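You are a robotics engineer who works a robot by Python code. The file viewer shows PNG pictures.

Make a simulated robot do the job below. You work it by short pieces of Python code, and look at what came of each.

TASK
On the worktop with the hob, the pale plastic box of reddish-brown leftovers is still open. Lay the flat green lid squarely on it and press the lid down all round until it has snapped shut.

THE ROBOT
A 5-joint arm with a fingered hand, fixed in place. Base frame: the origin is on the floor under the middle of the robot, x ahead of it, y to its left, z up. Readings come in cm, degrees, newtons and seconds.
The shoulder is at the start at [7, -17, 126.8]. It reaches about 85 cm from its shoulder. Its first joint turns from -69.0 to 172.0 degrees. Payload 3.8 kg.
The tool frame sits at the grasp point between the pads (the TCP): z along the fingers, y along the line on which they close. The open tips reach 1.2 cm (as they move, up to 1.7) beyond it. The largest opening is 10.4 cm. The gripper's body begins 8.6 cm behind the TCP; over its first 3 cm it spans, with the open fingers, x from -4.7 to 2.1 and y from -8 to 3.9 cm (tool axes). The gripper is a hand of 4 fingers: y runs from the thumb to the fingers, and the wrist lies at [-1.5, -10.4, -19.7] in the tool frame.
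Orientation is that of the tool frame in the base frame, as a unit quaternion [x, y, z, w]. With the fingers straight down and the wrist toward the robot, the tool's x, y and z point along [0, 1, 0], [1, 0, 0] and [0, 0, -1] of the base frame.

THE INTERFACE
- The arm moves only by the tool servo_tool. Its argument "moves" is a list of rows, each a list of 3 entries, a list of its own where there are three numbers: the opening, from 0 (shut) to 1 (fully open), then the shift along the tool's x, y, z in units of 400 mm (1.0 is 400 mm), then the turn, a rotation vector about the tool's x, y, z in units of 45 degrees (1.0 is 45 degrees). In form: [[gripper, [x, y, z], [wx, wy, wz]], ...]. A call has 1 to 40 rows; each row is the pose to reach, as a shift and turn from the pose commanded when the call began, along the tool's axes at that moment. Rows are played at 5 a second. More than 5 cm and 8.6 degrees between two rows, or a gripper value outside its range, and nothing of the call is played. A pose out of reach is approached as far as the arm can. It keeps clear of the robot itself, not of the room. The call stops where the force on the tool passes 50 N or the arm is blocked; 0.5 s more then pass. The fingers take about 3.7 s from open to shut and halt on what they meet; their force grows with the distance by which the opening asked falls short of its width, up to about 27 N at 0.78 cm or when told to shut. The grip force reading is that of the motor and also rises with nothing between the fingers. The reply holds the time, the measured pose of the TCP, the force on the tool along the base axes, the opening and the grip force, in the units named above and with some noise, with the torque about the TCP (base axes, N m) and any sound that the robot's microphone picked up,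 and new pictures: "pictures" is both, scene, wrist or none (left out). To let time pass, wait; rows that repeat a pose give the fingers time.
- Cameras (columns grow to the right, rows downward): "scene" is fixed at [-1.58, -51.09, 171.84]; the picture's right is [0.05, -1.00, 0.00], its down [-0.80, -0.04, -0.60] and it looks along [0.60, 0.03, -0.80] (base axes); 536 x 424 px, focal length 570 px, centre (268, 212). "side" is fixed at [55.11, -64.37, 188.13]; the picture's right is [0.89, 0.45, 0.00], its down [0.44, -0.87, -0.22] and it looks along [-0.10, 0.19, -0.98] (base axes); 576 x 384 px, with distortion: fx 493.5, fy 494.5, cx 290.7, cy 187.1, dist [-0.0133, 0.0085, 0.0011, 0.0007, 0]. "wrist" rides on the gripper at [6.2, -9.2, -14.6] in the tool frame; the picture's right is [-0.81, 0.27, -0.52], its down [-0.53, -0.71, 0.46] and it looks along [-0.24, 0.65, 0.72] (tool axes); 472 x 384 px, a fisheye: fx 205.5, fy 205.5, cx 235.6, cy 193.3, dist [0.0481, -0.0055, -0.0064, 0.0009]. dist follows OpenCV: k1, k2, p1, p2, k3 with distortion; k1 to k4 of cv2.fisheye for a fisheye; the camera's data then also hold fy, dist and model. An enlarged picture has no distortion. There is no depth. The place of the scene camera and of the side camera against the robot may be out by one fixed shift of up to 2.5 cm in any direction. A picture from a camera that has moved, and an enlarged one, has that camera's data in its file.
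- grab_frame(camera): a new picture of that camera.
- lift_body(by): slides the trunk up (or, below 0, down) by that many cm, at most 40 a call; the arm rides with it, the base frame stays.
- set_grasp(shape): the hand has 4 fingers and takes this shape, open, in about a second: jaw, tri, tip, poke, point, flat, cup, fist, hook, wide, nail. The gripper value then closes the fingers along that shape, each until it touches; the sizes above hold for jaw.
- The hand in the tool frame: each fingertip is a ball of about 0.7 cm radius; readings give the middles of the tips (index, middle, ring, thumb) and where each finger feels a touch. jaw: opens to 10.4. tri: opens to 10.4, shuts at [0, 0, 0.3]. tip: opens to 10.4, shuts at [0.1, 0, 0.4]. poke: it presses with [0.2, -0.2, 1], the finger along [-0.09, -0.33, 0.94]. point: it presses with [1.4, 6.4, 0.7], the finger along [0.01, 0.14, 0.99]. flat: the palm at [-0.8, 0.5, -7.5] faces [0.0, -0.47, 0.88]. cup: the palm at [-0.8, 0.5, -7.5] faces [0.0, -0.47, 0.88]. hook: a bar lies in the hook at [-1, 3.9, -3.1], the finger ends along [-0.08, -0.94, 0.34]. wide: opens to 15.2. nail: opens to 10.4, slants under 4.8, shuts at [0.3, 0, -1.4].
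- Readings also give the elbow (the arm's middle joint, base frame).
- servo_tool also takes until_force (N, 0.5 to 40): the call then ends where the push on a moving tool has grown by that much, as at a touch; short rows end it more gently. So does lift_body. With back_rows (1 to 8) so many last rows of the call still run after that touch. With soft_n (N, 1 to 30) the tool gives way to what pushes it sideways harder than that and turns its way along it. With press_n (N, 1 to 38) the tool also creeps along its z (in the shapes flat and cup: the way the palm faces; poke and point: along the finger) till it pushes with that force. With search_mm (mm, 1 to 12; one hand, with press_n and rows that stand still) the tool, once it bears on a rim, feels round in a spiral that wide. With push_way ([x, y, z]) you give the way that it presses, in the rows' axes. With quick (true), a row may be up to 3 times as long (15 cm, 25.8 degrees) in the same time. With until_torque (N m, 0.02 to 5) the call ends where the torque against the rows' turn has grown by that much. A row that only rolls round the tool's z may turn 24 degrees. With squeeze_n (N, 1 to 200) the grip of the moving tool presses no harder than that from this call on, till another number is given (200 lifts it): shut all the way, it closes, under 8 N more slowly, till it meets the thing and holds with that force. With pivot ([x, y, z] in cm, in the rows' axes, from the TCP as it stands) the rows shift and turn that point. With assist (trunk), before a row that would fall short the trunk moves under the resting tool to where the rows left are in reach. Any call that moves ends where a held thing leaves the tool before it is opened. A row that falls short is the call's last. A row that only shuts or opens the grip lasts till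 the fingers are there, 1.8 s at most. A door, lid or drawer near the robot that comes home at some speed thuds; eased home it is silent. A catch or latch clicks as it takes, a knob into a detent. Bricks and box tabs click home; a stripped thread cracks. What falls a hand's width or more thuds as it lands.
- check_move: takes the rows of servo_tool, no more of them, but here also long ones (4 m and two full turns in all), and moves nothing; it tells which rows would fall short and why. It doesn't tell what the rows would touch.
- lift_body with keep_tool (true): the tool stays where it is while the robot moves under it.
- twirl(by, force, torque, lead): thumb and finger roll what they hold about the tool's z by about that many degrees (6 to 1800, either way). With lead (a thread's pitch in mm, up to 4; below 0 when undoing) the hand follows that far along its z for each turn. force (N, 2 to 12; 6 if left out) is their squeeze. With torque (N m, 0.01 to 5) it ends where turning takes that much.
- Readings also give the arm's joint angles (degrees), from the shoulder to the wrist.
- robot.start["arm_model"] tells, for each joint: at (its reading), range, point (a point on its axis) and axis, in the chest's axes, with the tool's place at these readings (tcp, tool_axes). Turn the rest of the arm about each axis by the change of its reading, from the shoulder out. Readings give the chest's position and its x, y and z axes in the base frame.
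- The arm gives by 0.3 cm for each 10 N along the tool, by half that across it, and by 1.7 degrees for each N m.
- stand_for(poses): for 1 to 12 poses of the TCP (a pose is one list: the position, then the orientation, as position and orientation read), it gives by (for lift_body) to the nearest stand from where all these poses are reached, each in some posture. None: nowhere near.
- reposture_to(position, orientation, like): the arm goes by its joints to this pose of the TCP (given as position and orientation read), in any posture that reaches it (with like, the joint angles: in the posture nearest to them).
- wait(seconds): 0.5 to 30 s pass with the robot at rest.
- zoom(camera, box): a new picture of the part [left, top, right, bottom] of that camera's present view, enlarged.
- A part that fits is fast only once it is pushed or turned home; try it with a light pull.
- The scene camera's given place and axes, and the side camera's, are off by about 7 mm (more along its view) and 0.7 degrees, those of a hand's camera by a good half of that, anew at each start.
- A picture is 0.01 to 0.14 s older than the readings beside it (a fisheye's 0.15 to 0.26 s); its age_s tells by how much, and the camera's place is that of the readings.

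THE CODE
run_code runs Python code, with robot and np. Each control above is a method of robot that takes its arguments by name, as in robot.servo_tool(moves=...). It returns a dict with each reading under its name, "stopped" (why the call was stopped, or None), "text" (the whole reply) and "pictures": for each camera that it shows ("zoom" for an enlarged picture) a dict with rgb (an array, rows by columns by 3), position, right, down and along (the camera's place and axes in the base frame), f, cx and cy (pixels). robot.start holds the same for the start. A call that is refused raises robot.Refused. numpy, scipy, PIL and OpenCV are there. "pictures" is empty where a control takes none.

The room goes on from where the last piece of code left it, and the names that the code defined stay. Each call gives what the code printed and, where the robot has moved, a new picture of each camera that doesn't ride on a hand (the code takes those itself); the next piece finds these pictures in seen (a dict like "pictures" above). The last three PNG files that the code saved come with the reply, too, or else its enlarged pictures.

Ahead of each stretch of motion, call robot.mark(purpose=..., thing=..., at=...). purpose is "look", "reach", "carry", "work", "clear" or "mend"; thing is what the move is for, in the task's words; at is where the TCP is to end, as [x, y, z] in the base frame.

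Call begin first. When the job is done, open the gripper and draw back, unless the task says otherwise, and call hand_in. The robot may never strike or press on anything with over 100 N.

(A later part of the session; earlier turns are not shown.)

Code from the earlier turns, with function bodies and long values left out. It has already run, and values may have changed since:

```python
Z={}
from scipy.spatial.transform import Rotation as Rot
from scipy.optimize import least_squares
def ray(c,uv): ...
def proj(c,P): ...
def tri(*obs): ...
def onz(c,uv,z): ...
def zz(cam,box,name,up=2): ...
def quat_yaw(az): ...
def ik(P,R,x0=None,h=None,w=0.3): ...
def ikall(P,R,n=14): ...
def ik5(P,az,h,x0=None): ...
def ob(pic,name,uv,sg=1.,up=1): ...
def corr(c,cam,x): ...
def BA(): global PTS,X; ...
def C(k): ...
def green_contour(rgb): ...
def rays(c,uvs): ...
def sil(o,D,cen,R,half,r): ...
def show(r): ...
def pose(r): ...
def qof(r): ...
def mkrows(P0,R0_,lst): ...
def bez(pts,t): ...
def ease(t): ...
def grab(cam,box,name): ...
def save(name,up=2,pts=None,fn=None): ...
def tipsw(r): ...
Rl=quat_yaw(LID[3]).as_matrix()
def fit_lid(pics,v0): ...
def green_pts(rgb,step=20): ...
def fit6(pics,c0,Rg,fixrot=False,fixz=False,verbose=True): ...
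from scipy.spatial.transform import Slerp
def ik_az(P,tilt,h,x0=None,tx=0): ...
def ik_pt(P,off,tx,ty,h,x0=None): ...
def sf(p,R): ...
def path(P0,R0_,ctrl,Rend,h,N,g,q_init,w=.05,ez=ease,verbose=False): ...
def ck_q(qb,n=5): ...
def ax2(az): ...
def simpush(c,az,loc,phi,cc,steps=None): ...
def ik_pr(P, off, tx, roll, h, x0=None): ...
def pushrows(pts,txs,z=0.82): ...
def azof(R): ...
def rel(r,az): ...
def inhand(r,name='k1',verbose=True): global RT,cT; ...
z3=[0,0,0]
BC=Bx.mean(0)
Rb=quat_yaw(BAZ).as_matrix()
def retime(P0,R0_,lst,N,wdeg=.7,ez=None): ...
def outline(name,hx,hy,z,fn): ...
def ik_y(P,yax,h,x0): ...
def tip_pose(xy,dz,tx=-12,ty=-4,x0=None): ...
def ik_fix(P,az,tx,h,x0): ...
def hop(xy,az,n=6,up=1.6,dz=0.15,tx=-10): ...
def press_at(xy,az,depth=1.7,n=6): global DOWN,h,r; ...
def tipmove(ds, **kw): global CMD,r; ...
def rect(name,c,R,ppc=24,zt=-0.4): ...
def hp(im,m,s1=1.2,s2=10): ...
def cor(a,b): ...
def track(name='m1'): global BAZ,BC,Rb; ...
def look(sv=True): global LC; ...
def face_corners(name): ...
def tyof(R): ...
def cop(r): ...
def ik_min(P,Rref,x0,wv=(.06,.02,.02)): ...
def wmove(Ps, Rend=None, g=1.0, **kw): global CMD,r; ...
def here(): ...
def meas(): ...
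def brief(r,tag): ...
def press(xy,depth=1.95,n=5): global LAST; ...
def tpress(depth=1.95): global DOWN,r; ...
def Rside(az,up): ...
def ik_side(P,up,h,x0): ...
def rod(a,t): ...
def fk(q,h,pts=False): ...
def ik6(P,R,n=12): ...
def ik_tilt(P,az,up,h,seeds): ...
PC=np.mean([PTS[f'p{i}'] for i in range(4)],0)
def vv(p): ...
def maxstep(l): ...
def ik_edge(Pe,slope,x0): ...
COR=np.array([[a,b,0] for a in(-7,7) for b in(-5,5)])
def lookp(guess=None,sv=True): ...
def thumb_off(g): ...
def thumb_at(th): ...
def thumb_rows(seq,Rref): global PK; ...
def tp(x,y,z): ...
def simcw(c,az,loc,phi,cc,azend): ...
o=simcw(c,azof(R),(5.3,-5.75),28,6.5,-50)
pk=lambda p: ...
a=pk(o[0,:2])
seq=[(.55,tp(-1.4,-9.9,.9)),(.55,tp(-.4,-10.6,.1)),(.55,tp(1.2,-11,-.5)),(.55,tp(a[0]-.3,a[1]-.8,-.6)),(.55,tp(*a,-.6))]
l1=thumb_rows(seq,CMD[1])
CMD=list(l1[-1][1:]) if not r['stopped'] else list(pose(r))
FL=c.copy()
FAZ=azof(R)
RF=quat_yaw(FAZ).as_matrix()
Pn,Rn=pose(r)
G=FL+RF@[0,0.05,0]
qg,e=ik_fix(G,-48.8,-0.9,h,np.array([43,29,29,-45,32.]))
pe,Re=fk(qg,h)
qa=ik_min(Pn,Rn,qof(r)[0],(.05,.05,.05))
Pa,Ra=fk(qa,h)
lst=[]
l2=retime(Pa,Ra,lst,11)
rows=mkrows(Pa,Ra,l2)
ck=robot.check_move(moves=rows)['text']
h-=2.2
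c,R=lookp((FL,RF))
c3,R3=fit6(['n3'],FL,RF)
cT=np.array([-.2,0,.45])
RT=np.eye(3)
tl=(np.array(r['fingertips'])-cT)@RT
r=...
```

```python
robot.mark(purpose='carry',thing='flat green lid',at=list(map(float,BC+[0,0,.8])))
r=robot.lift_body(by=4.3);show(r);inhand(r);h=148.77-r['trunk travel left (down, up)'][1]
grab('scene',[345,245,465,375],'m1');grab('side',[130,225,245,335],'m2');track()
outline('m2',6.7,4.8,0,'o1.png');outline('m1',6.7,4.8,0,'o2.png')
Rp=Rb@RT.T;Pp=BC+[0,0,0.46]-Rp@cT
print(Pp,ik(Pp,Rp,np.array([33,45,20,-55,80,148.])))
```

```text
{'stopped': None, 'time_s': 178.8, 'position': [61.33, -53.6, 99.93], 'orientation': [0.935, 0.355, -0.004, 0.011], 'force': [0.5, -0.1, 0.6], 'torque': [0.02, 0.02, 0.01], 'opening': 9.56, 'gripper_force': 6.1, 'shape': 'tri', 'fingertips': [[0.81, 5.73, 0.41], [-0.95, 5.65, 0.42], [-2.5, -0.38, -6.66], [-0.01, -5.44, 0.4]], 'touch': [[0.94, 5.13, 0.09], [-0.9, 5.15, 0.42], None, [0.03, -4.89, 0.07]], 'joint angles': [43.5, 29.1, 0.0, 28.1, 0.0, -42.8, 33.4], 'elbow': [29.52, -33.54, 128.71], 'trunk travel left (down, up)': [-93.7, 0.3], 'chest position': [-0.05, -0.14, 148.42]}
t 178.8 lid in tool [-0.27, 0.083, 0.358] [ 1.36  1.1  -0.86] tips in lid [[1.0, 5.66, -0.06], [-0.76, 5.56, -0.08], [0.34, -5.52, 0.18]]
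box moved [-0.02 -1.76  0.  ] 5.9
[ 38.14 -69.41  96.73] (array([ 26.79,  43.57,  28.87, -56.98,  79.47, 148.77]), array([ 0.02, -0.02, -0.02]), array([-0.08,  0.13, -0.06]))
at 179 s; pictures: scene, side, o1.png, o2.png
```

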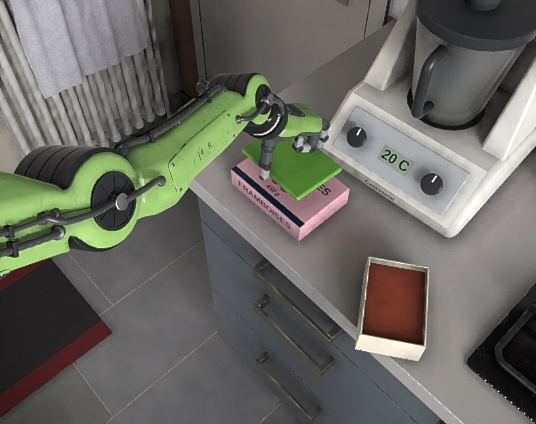

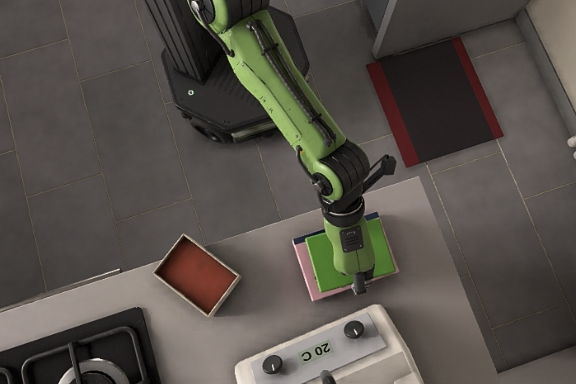

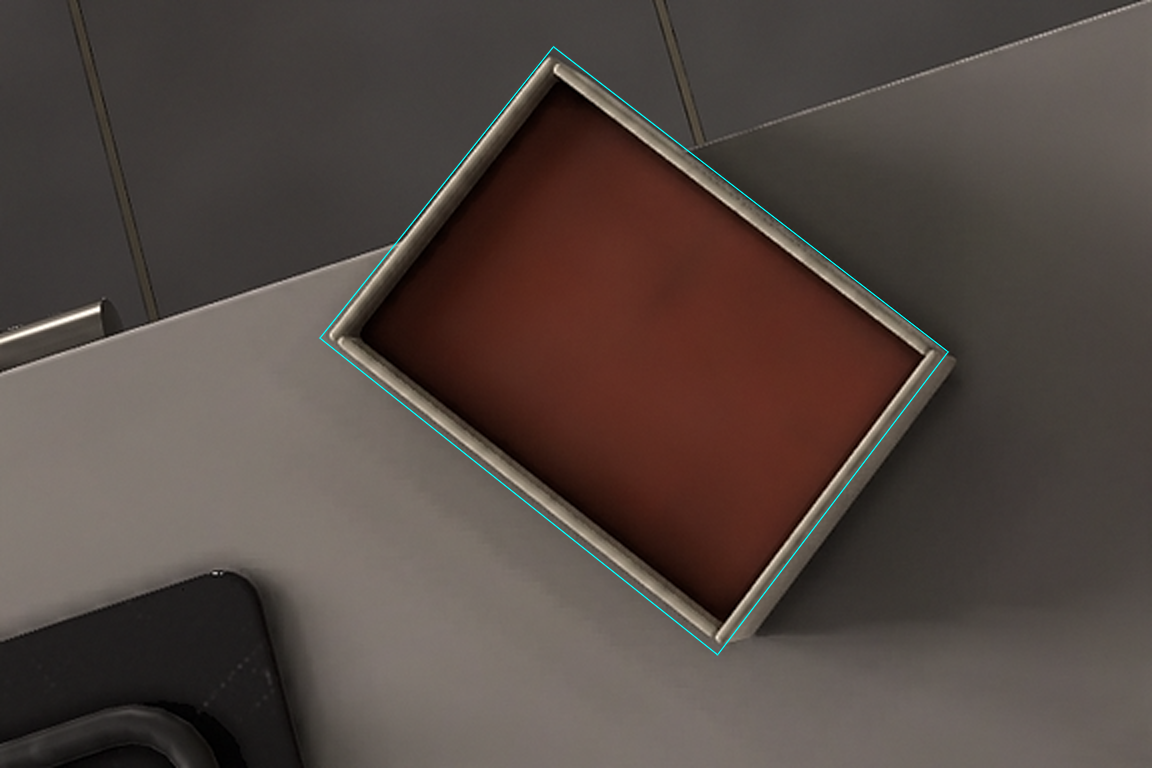

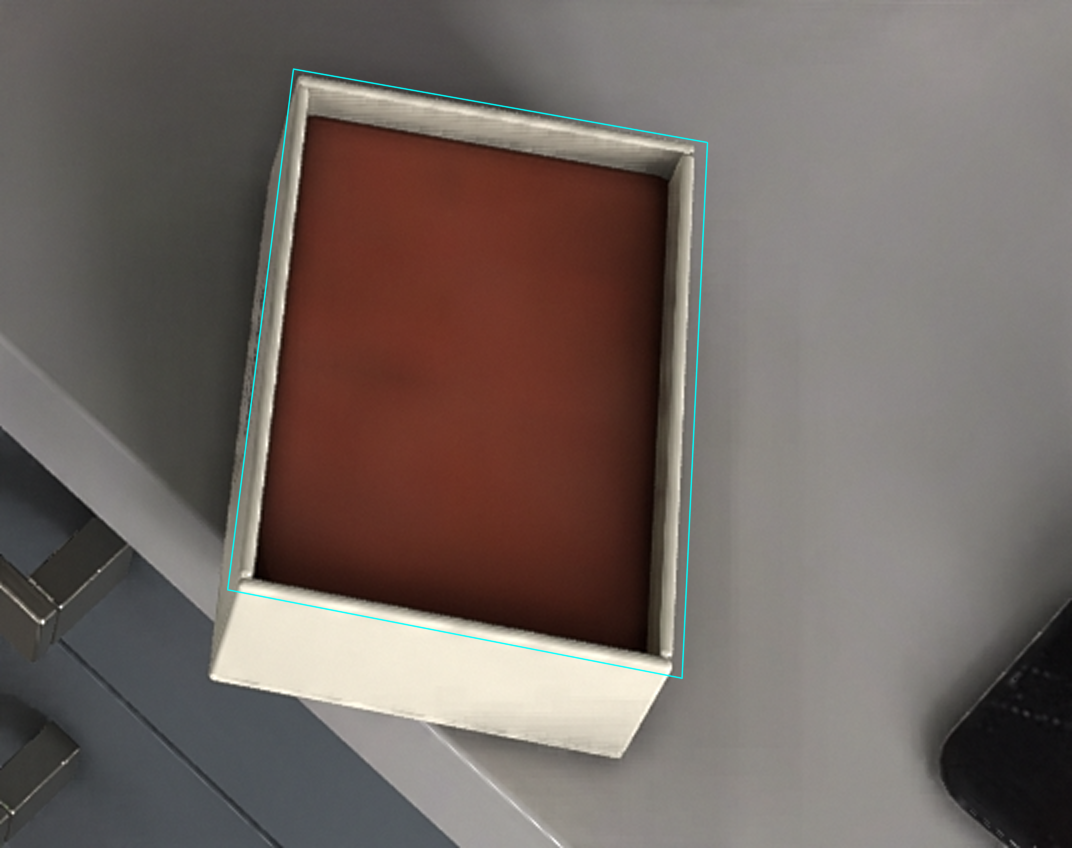

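```python
def ik_lid(Pc,Rl_,x0):
    def f(q):
        p,R=fk(q,h);return np.r_[p+R@cT-Pc,20*((R@RT)[:,1]-Rl_[:,1])]
    return least_squares(f,x0,xtol=1e-12,ftol=1e-12).x
Pn,Rn=pose(r);qa=ik_lid(Pn+Rn@cT,Rn@RT,qof(r)[0]);Pa,Ra=fk(qa,h)
c0=Pa+Ra@cT;c1=BC+[0,0,2.0];sl=Slerp([0,1],Rot.from_matrix([Ra@RT,Rb]));lst=[];q=qa
for t in np.linspace(0,1,31)[1:]:
    P=bez([c0,c0+[-5,-3,1.5],c1+[3,2.5,3.5],c1],t);u=np.clip((P-c0)[:2]@(c1-c0)[:2]/np.sum((c1-c0)[:2]**2),0,1)
    q=ik_lid(P,sl(u).as_matrix(),q);lst.append((0.0,*fk(q,h)))
l2=retime(Pa,Ra,lst,20);print(maxstep(l2),[round(float(((COR@RT.T+cT)@R.T+p)[:,2].min()),1) for g,p,R in l2])
rows=mkrows(Pa,Ra,l2);ck=robot.check_move(moves=rows)['text'];assert ck.startswith('every'),ck
r=robot.servo_tool(moves=rows);show(r);CMD=list(l2[-1][1:]);inhand(r)
grab('scene',[345,245,465,375],'m1');grab('side',[130,225,245,335],'m2');save('m1');save('m2')
for pics in(['k1'],['m1','m2','k1'],['m1','m2']):
    c,R=fit6(pics,c1,Rot.from_matrix(CMD[1]@RT).as_matrix());print('   in box frame',(c-BC)@Rb,np.degrees(Rot.from_matrix(Rb.T@R).as_rotvec()))
```

```text
(np.float64(3.062983295513067), np.float64(1.6731613505161298)) [99.6, 99.8, 100.1, 100.2, 100.4, 100.5, 100.5, 100.5, 100.5, 100.4, 100.3, 100.1, 99.9, 99.7, 99.4, 99.1, 98.6, 98.2, 97.8, 97.5]
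{'stopped': None, 'time_s': 183.2, 'position': [38.14, -69.52, 98.39], 'orientation': [0.994, -0.095, -0.044, 0.01], 'force': [0.0, 0.4, 0.3], 'torque': [0.0, 0.02, -0.02], 'opening': 9.49, 'gripper_force': 5.8, 'shape': 'tri', 'fingertips': [[0.78, 5.65, 0.39], [-0.95, 5.65, 0.42], [-2.5, -0.38, -6.66], [-0.06, -5.55, 0.19]], 'touch': [[0.84, 5.07, 0.25], [-0.95, 5.05, 0.35], None, [-0.03, -4.93, 0.02]], 'joint angles': [26.9, 44.6, 0.0, 32.9, 0.0, -63.9, 76.8], 'elbow': [20.51, -40.93, 128.38], "joints allow a turn about the tool's z of": [0.0, 0.0], 'trunk travel left (down, up)': [-93.7, 0.3], 'chest position': [-0.09, -0.11, 148.43]}
t 183.2 lid in tool [-0.248, 0.034, 0.324] [ 1.6   0.65 -0.78] tips in lid [[0.95, 5.63, -0.08], [-0.78, 5.61, -0.07], [0.27, -5.58, 0.02]]
['k1'] centre [ 37.99 -69.47  98.03] rot [-0.28 -0.4   0.23] res 0.009 [98]
   in box frame [ 0.14 -0.   -2.11] [-0.04 -4.22  0.31]
['m1', 'm2', 'k1'] centre [ 37.96 -69.58  97.83] rot [-1.36 -0.47  0.19] res 0.017 [99, 112, 97]
   in box frame [ 0.13  0.11 -1.91] [-1.12 -4.28  0.23]
['m1', 'm2'] centre [ 37.94 -69.59  97.8 ] rot [-0.67 -1.07  0.16] res 0.013 [99, 112]
   in box frame [ 0.1   0.12 -1.88] [-0.44 -4.88  0.23]
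at 183 s; pictures: scene, side, m1.png, m2.png
```

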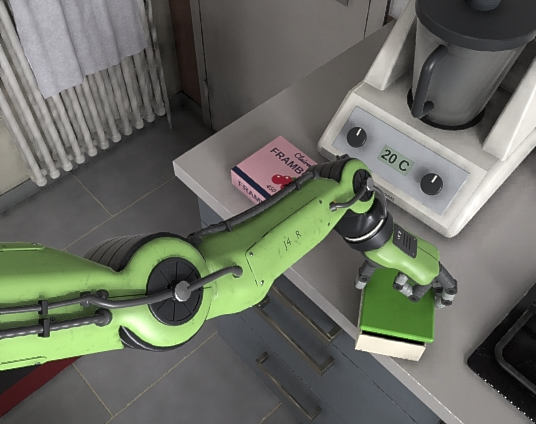

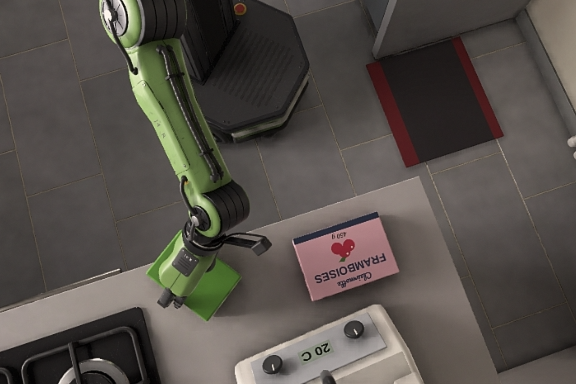

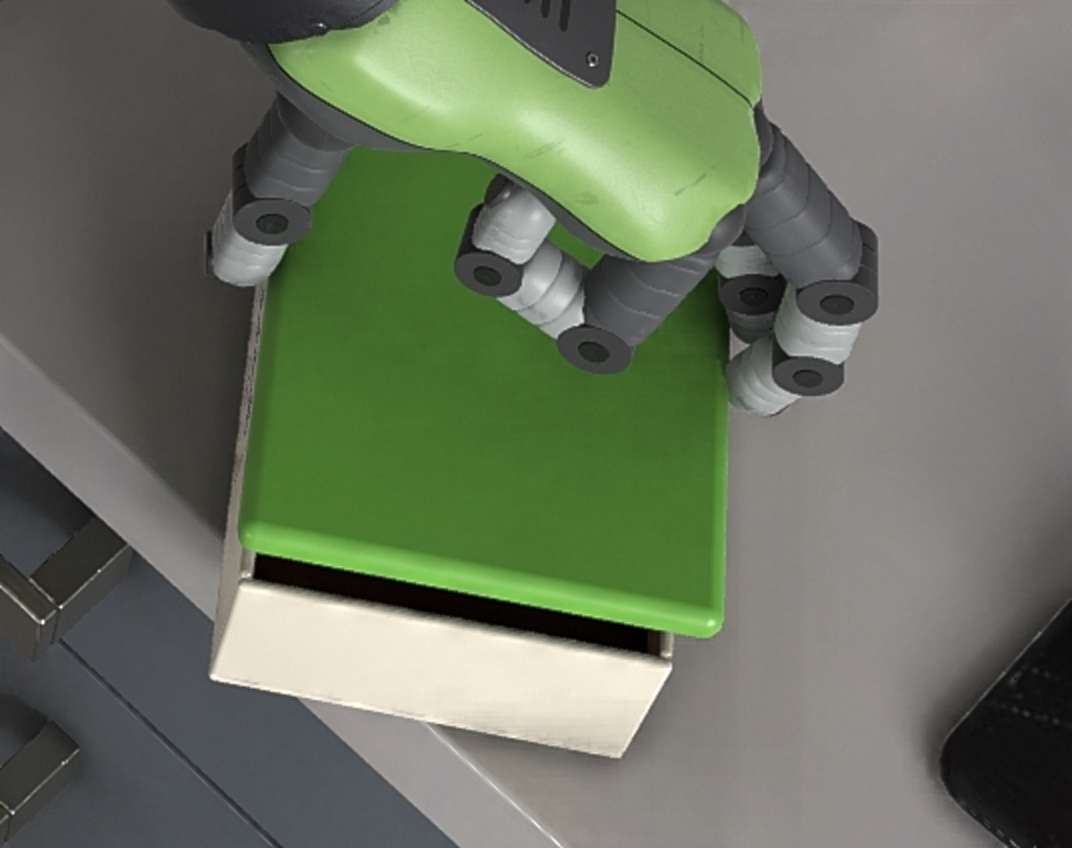

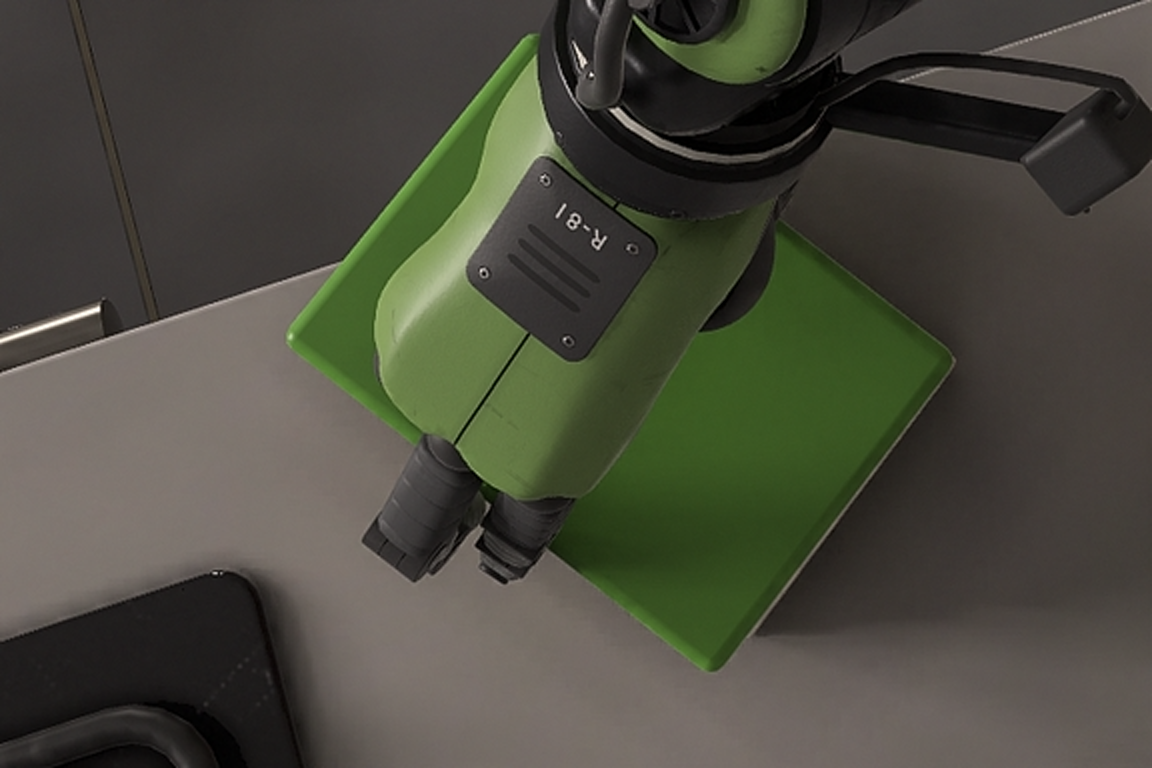

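```python
import inspect
grab('scene',[345,225,485,375],'m1');grab('side',[120,215,255,345],'m2');save('m1');save('m2')
w=robot.grab_frame(camera='wrist')
from PIL import Image
Image.fromarray(w['pictures']['wrist']['rgb']).resize((944,768)).save('w.png')
print(cT,RT)
P,R=pose(r);print((P+R@cT-BC)@Rb, np.degrees(Rot.from_matrix(Rb.T@R@RT).as_rotvec()))
P,R=CMD;print((P+R@cT-BC)@Rb, np.degrees(Rot.from_matrix(Rb.T@R@RT).as_rotvec()))
```

```text
[-0.25  0.03  0.32] [[ 1.    0.01  0.01]
 [-0.01  1.   -0.03]
 [-0.01  0.03  1.  ]]
[ 0.02  0.06 -2.17] [ 0.05 -4.28  0.35]
[ 0.03 -0.05 -2.03] [ 0.24 -3.81  0.09]
at 183 s; pictures: m1.png, m2.png, w.png
```

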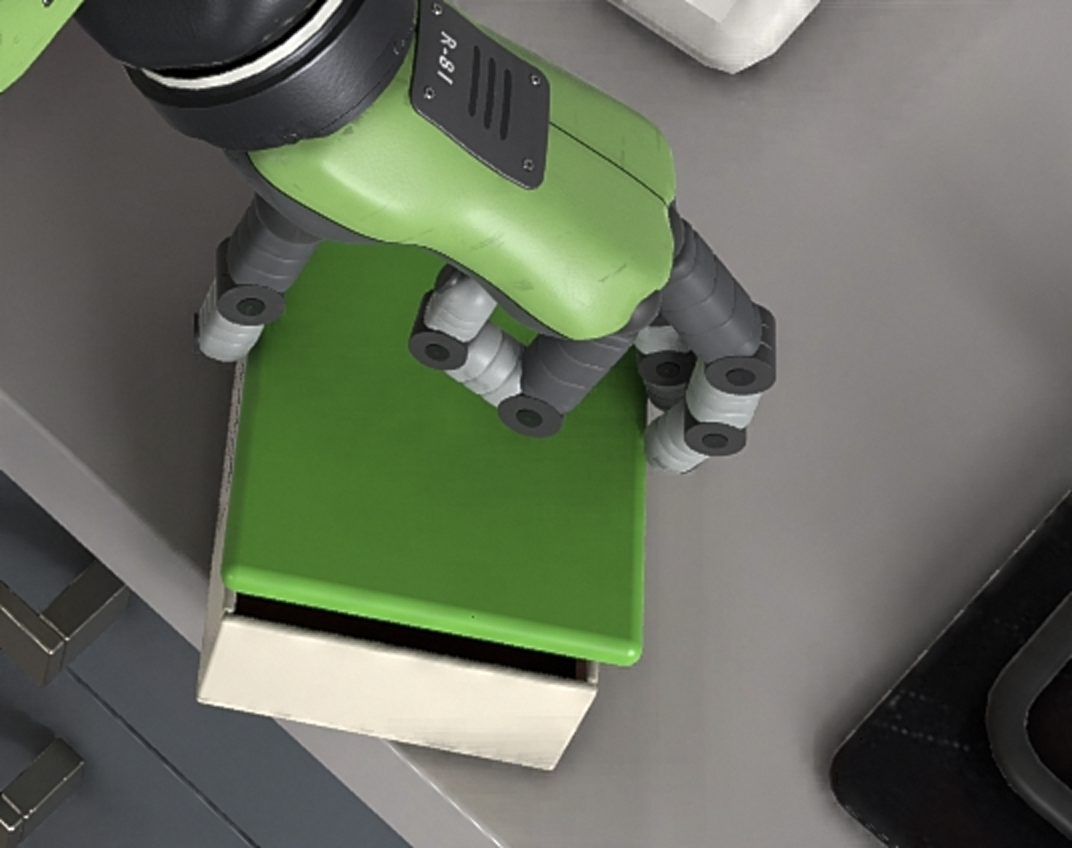

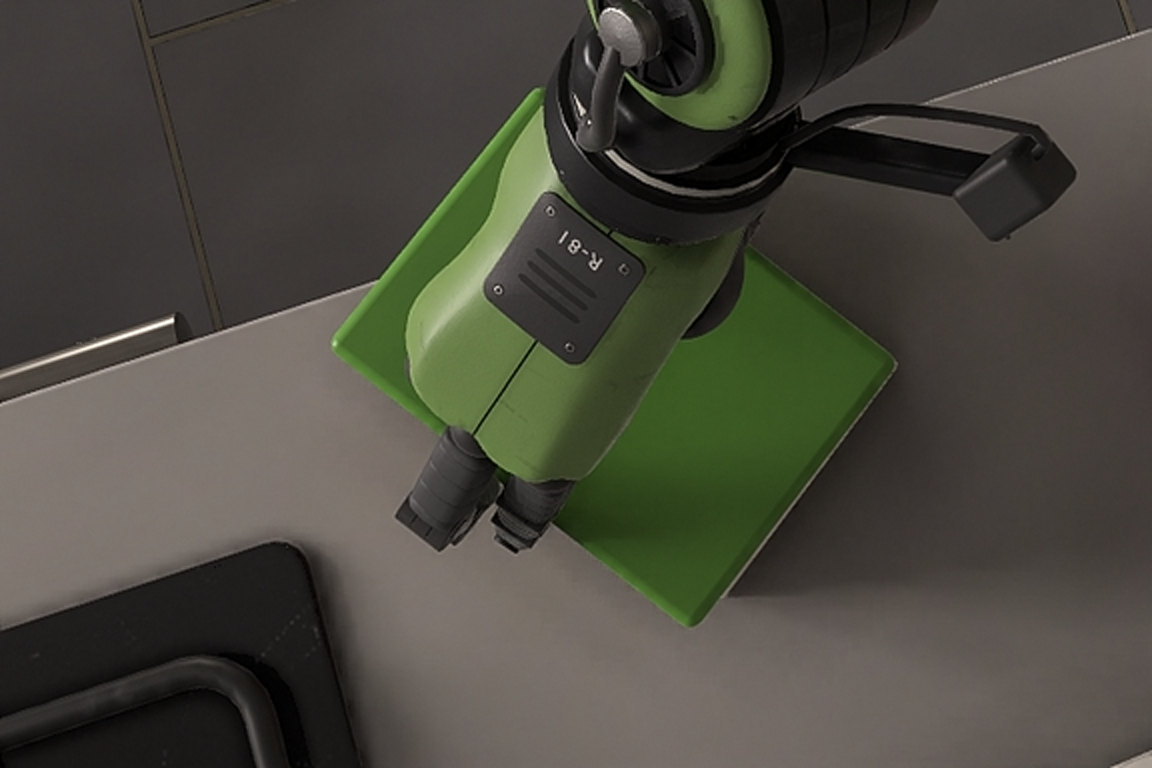

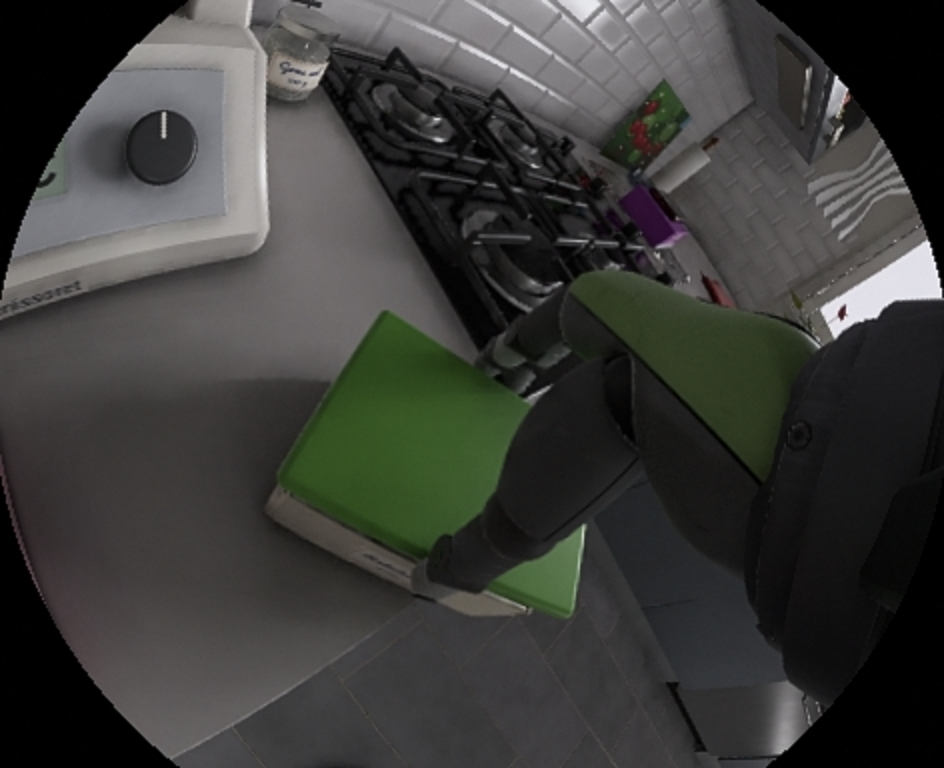

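```python
P0,R0_=CMD;q=qof(r)[0]
c0=P0+R0_@cT
q=ik_lid(c0,Rb,q);Pq,Rq=fk(q,h);print(Pq-P0,np.degrees(Rot.from_matrix(R0_.T@Rq).as_rotvec()))
lst=[]
for t,u in [(.2,.4),(.45,.8),(.7,1),(.88,1),(1,1)]:
    q=ik_lid(c0+Rb@np.array([-0.10*u,-0.12*u,1.5*t]),Rb,q);P,R=fk(q,h);lst.append((0.0,P,R))
    print((P+R@cT-BC)@Rb,np.degrees(Rot.from_matrix(Rb.T@R@RT).as_rotvec()))
rows=mkrows(Pq,Rq,lst);print(robot.check_move(moves=rows)['text'])
robot.mark(purpose='carry',thing='flat green lid onto the pale plastic box',at=list(map(float,lst[-1][1])))
r=robot.servo_tool(moves=rows,until_force=2.5);CMD=list(lst[-1][1:]) if not r['stopped'] else list(pose(r))
print(r['text'])
LC=BC.copy()
grab('scene',[345,245,465,375],'m1');grab('side',[130,225,245,335],'m2');save('m1');save('m2');track()
c,R=fit6(['m1','m2'],np.r_[LC[:2],96.4],Rb);print((c-BC)@Rb)
c,R=fit6(['m1','m2'],np.r_[LC[:2],96.38],Rb,True,True);print((c-BC)@Rb)
```

```text
[-0.  0.  0.] [-0.24  0.15 -0.08]
[-0.01 -0.1  -1.73] [-0.   -3.35 -0.  ]
[-0.05 -0.15 -1.36] [-0.  -2.9 -0. ]
[-0.07 -0.17 -0.98] [ 0.   -2.36  0.  ]
[-0.07 -0.17 -0.71] [-0.   -1.91  0.  ]
[-0.07 -0.17 -0.53] [-0.  -1.6  0. ]
every row is in reach
fingertips at the last pose, as now bent (base frame): [[37.6, -74.9, 96.7], [35.9, -74.6, 96.8], [35.8, -68.2, 103.7], [38.9, -63.8, 96.6]]
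time_s: 184.8
position: [38.19, -69.27, 97.16]
orientation: [0.995, -0.095, -0.025, 0.012]
force: [-0.3, -0.2, 1.4]
torque: [0.06, -0.04, -0.02]
opening: 9.49
gripper_force: 6.2
shape: tri
fingertips: [[0.78, 5.65, 0.39], [-0.95, 5.65, 0.42], [-2.5, -0.38, -6.66], [-0.16, -5.56, 0.12]]
touch: [[0.77, 5.04, 0.13], [-0.85, 5.15, 0.41], -, [-0.01, -4.88, -0.06]]
joint angles: [26.7, 43.9, 0.0, 30.7, 0.0, -60.1, 78.5]
elbow: [20.65, -40.49, 127.87]
joints allow a turn about the tool's z of: [0.0, 0.0]
trunk travel left (down, up): [-93.7, 0.3]
chest position: [0.02, 0.02, 148.38]
chest axes: [[1.0, -0.0001, 0.0002], [0.0001, 1.0, -0.0001], [-0.0002, 0.0001, 1.0]]
stopped in row 5: the force on the tool changed by as much as was asked; the commanded pose now lies on the row's line, as far along as the tool got
box moved [-0.02 -1.76  0.  ] 5.9
['m1', 'm2'] centre [ 37.85 -69.48  96.45] rot [ 0.04 -1.33  0.08] res 0.009 [100, 101]
[ 0.    0.03 -0.53]
['m1', 'm2'] centre [ 37.84 -69.48  96.38] rot [ 0.   -2.02  0.08] res 0.009 [100, 101]
[-0.01  0.03 -0.46]
at 185 s; pictures: scene, side, m1.png, m2.png
```

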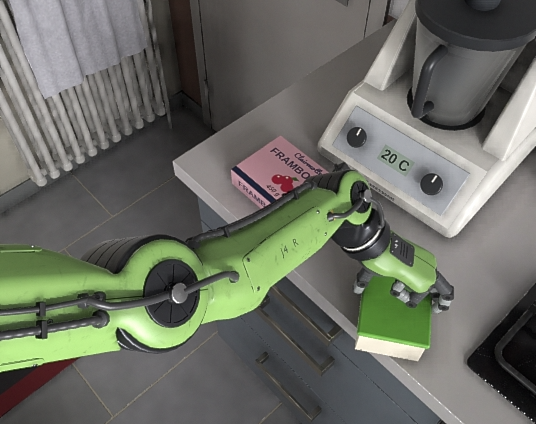

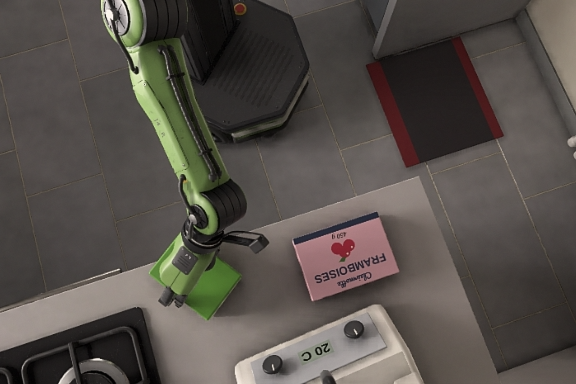

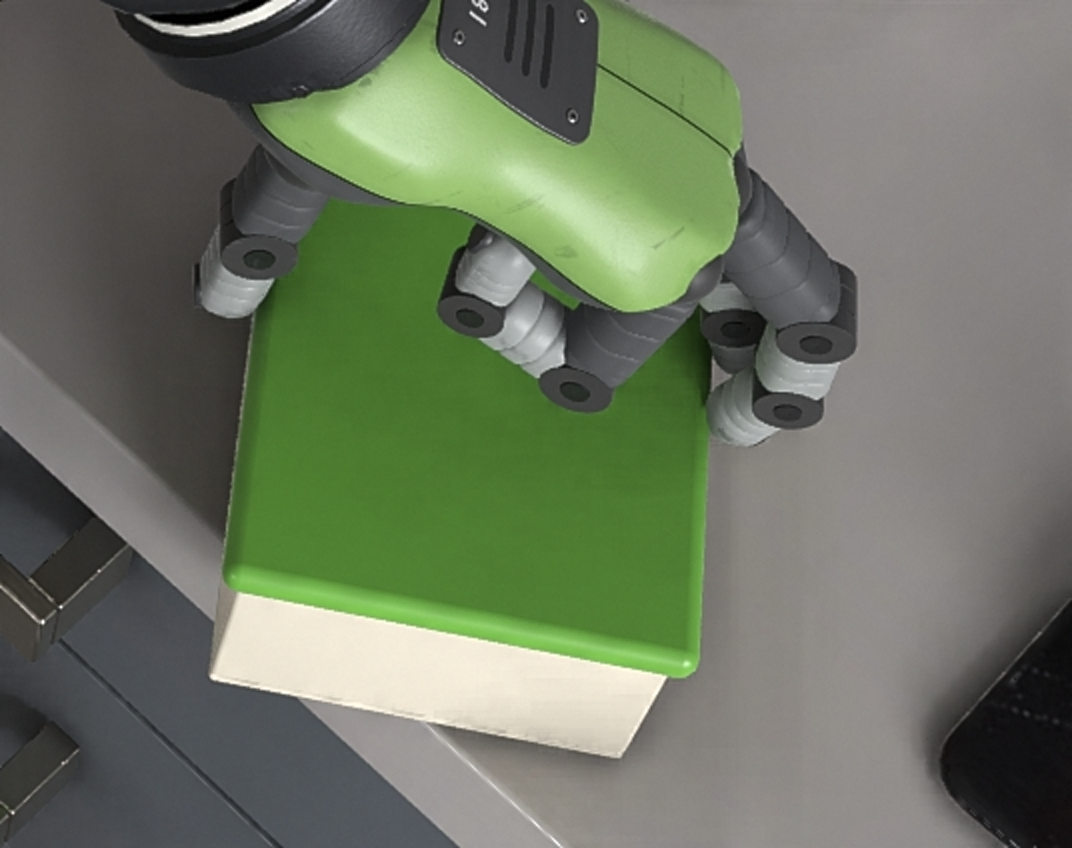

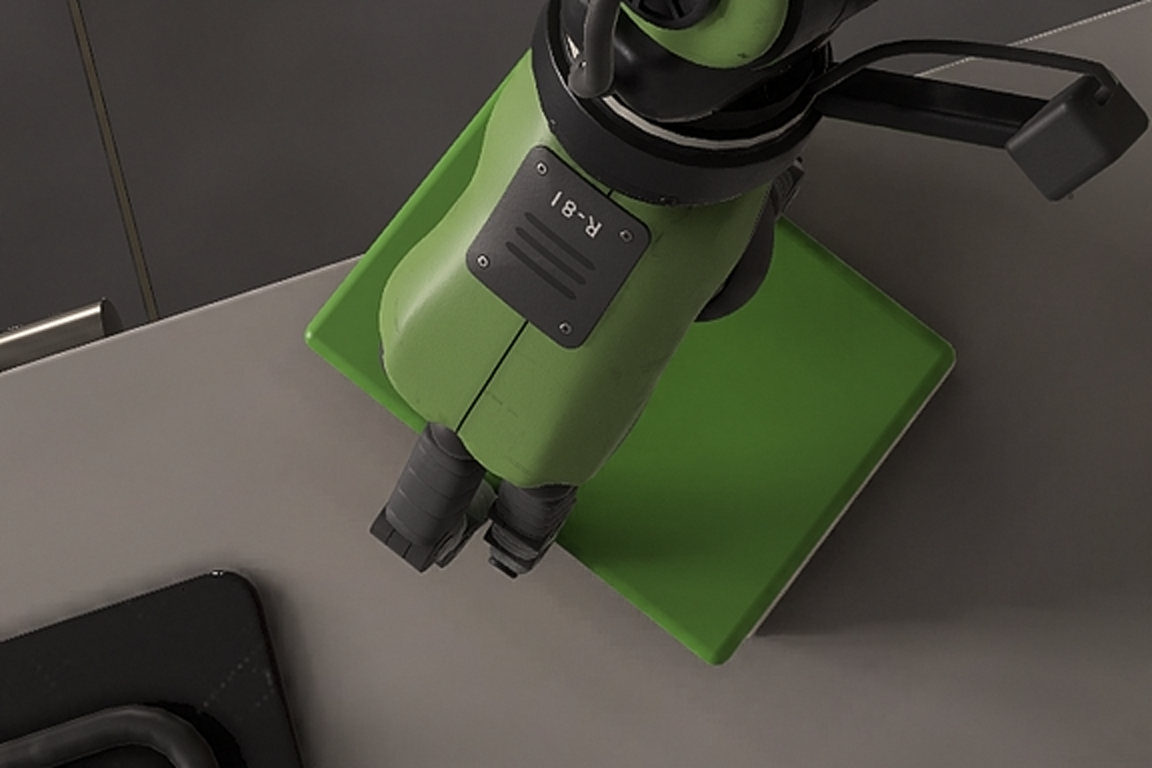

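```python
P0,R0_=pose(r);q=ik_y(P0,R0_[:,1],h,qof(r)[0]);Pq,Rq=fk(q,h)
lst=[]
for g,dz in [(0,-.15),(0,-.15),(1,-.15),(1,-.15),(1,-.15),(1,.5),(1,1.6),(1,2.6),(1,3.0)]:
    q=ik_y(Pq+[0,0,dz],Rq[:,1],h,q);lst.append((g,*fk(q,h)))
rows=mkrows(Pq,Rq,lst);print(robot.check_move(moves=rows)['text'])
robot.mark(purpose='clear',thing='flat green lid',at=list(map(float,lst[-1][1])))
r=robot.servo_tool(moves=rows);CMD=list(lst[-1][1:]) if not r['stopped'] else list(pose(r))
print(r['text'])
LC=BC.copy();look()
c,R=fit6(['m1','m2'],np.r_[LC[:2],96.4],Rb);print((c-BC)@Rb)
```

```text
every row is in reach
fingertips at the last pose, as now bent (base frame): [[37.6, -74.9, 99.8], [35.9, -74.6, 100.0], [36.4, -68.3, 107.0], [38.8, -63.8, 99.8]]
time_s: 187.6
position: [38.02, -69.39, 100.09]
orientation: [0.993, -0.095, -0.065, 0.01]
force: [0.3, 0.2, 0.5]
torque: [-0.03, 0.01, -0.01]
opening: 9.92
gripper_force: 0.0
shape: tri
fingertips: [[0.81, 5.82, 0.34], [-0.89, 5.87, 0.4], [-2.5, -0.66, -5.49], [0.01, -6.05, 0.07]]
joint angles: [26.9, 45.4, 0.0, 36.0, 0.0, -69.0, 74.8]
elbow: [20.42, -41.3, 128.5]
joints allow a turn about the tool's z of: [0.0, 0.0]
trunk travel left (down, up): [-93.7, 0.3]
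chest position: [-0.03, -0.15, 148.47]
chest axes: [[1.0, 0.0, 0.0001], [0.0, 1.0, 0.0003], [-0.0001, -0.0003, 1.0]]
heard: snap
box moved [-0.02 -1.78  0.  ] 5.81
['m1', 'm2'] centre [ 37.82 -69.38  96.59] rot [ 0.   -0.01 -0.18] res 0.008 [128, 97]
   lid in box frame [-0.04 -0.05 -0.67]
['m1', 'm2'] centre [ 37.79 -69.4   96.29] rot [-0.34 -3.02 -0.07] res 0.012 [128, 97]
[-0.07 -0.02 -0.37]
at 188 s; pictures: scene, side, m1.png, m2.png
```

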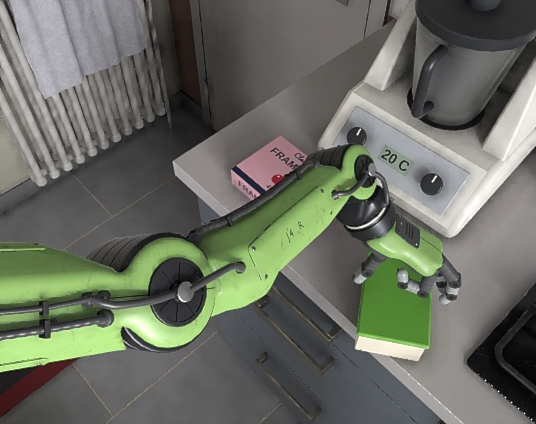

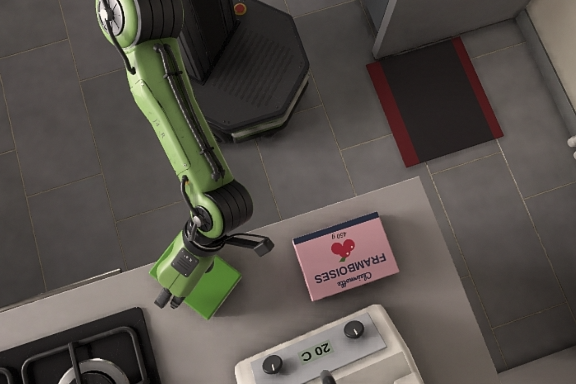

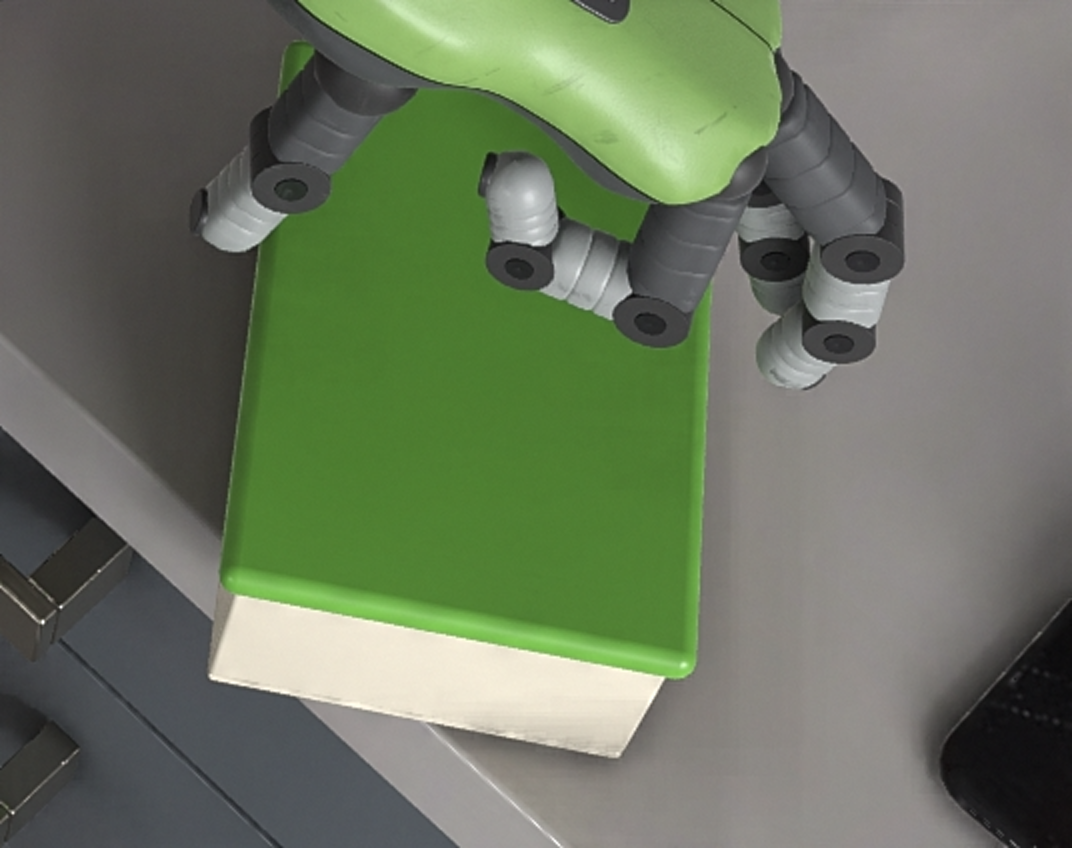

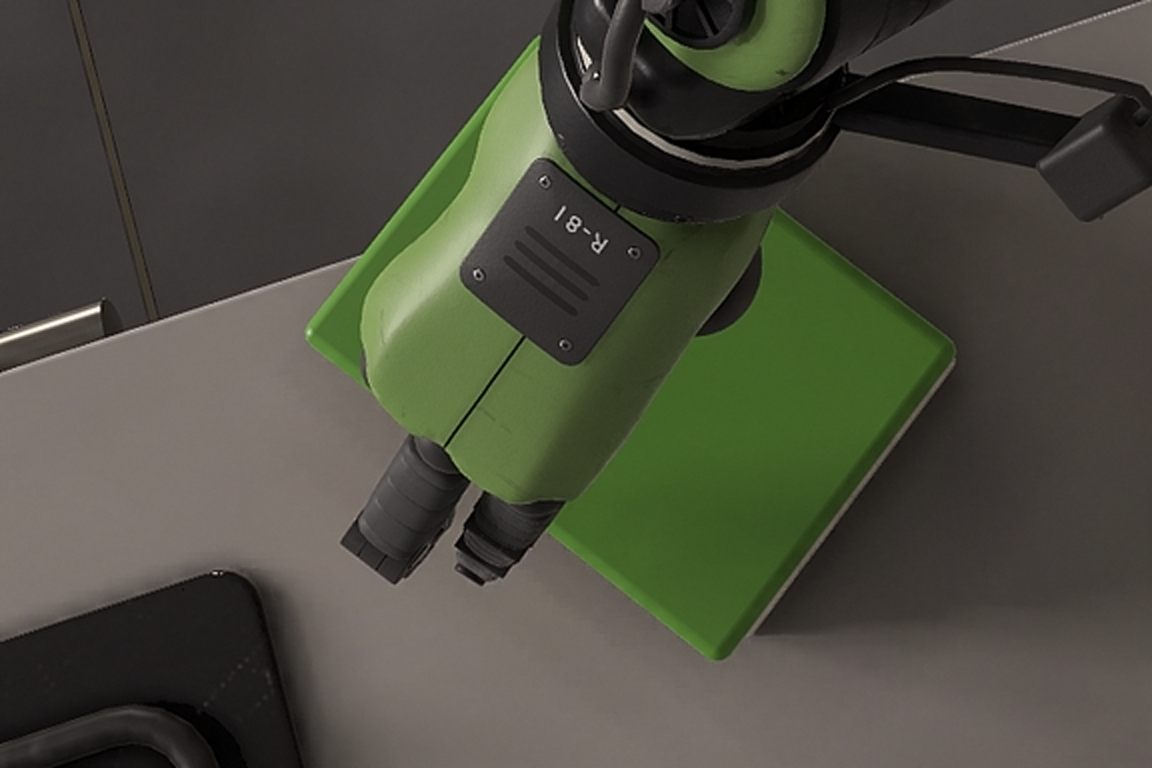

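```python
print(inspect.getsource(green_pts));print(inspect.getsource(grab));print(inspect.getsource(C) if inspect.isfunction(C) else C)
print([k for k in r])
grab('wrist',[110,150,310,340],'k1');save('k1')
import cv2
for k in ['m1','m2']:
    im=Z[k]['rgb'].copy()
    for p in green_pts(im): cv2.circle(im,(int(round(p[0])),int(round(p[1]))),2,(255,0,0),-1)
    Image.fromarray(im).save(k+'_pts.png')
```

```text
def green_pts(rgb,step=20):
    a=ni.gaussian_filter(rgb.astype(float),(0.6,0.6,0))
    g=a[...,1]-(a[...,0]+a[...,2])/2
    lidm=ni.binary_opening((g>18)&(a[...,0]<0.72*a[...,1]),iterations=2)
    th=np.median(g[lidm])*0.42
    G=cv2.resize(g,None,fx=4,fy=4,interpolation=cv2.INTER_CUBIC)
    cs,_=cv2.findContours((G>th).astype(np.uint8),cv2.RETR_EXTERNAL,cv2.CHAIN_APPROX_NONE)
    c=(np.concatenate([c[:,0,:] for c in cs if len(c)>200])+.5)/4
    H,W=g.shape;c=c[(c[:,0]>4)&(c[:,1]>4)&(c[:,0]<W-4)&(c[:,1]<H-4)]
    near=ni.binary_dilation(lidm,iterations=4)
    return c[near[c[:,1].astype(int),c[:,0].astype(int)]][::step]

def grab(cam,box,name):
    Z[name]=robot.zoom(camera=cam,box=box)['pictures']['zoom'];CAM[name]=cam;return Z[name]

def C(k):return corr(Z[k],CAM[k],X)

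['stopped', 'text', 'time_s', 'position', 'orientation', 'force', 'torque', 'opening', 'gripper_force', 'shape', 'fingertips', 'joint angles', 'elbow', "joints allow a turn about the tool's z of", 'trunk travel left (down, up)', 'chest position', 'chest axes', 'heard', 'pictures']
at 188 s; pictures: k1.png, m1_pts.png, m2_pts.png
```

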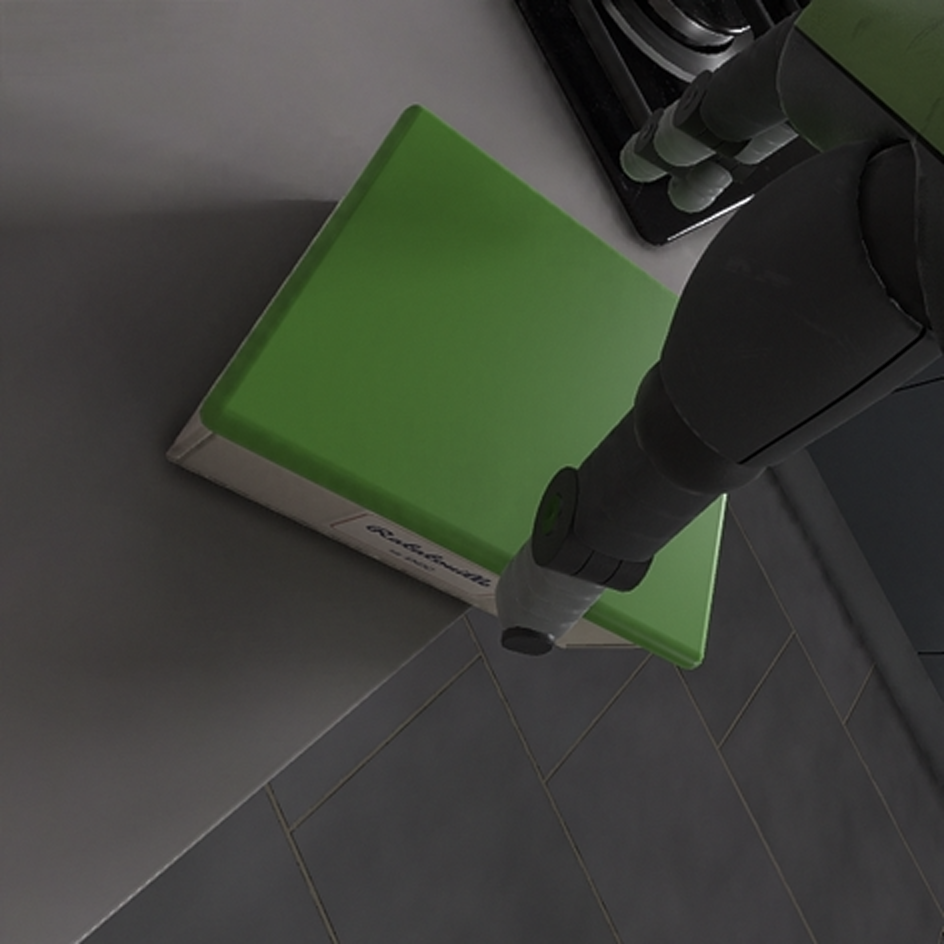

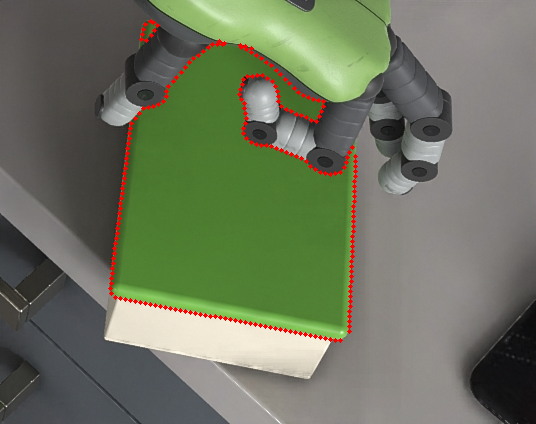

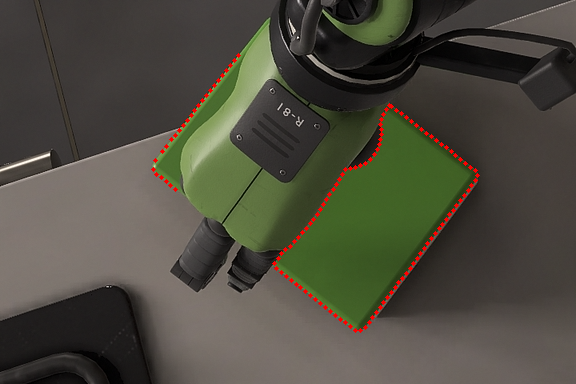

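```python
for z0 in [96.3,96.6]:
  for pics in (['m1','m2'],['m1','m2','k1'],['k1']):
    c,R=fit6(pics,np.r_[BC[:2],z0],Rb);print('    ',(c-BC)@Rb)
```

```text
['m1', 'm2'] centre [ 37.79 -69.4   96.29] rot [-0.34 -3.02 -0.07] res 0.012 [128, 97]
     [-0.07 -0.02 -0.37]
['m1', 'm2', 'k1'] centre [ 37.84 -69.38  96.73] rot [ 0.12  1.33 -0.21] res 0.012 [121, 97, 88]
     [-0.03 -0.05 -0.81]
['k1'] centre [ 37.84 -69.39  96.83] rot [ 0.    0.16 -0.25] res 0.004 [90]
     [-0.02 -0.04 -0.9 ]
['m1', 'm2'] centre [ 37.79 -69.4   96.29] rot [-0.34 -3.02 -0.07] res 0.012 [128, 97]
     [-0.07 -0.02 -0.37]
['m1', 'm2', 'k1'] centre [ 37.84 -69.38  96.73] rot [ 0.12  1.33 -0.21] res 0.012 [121, 97, 88]
     [-0.03 -0.05 -0.81]
['k1'] centre [ 37.84 -69.39  96.83] rot [ 0.    0.16 -0.25] res 0.004 [90]
     [-0.02 -0.04 -0.9 ]
at 188 s; pictures: none, as the robot has not moved
```

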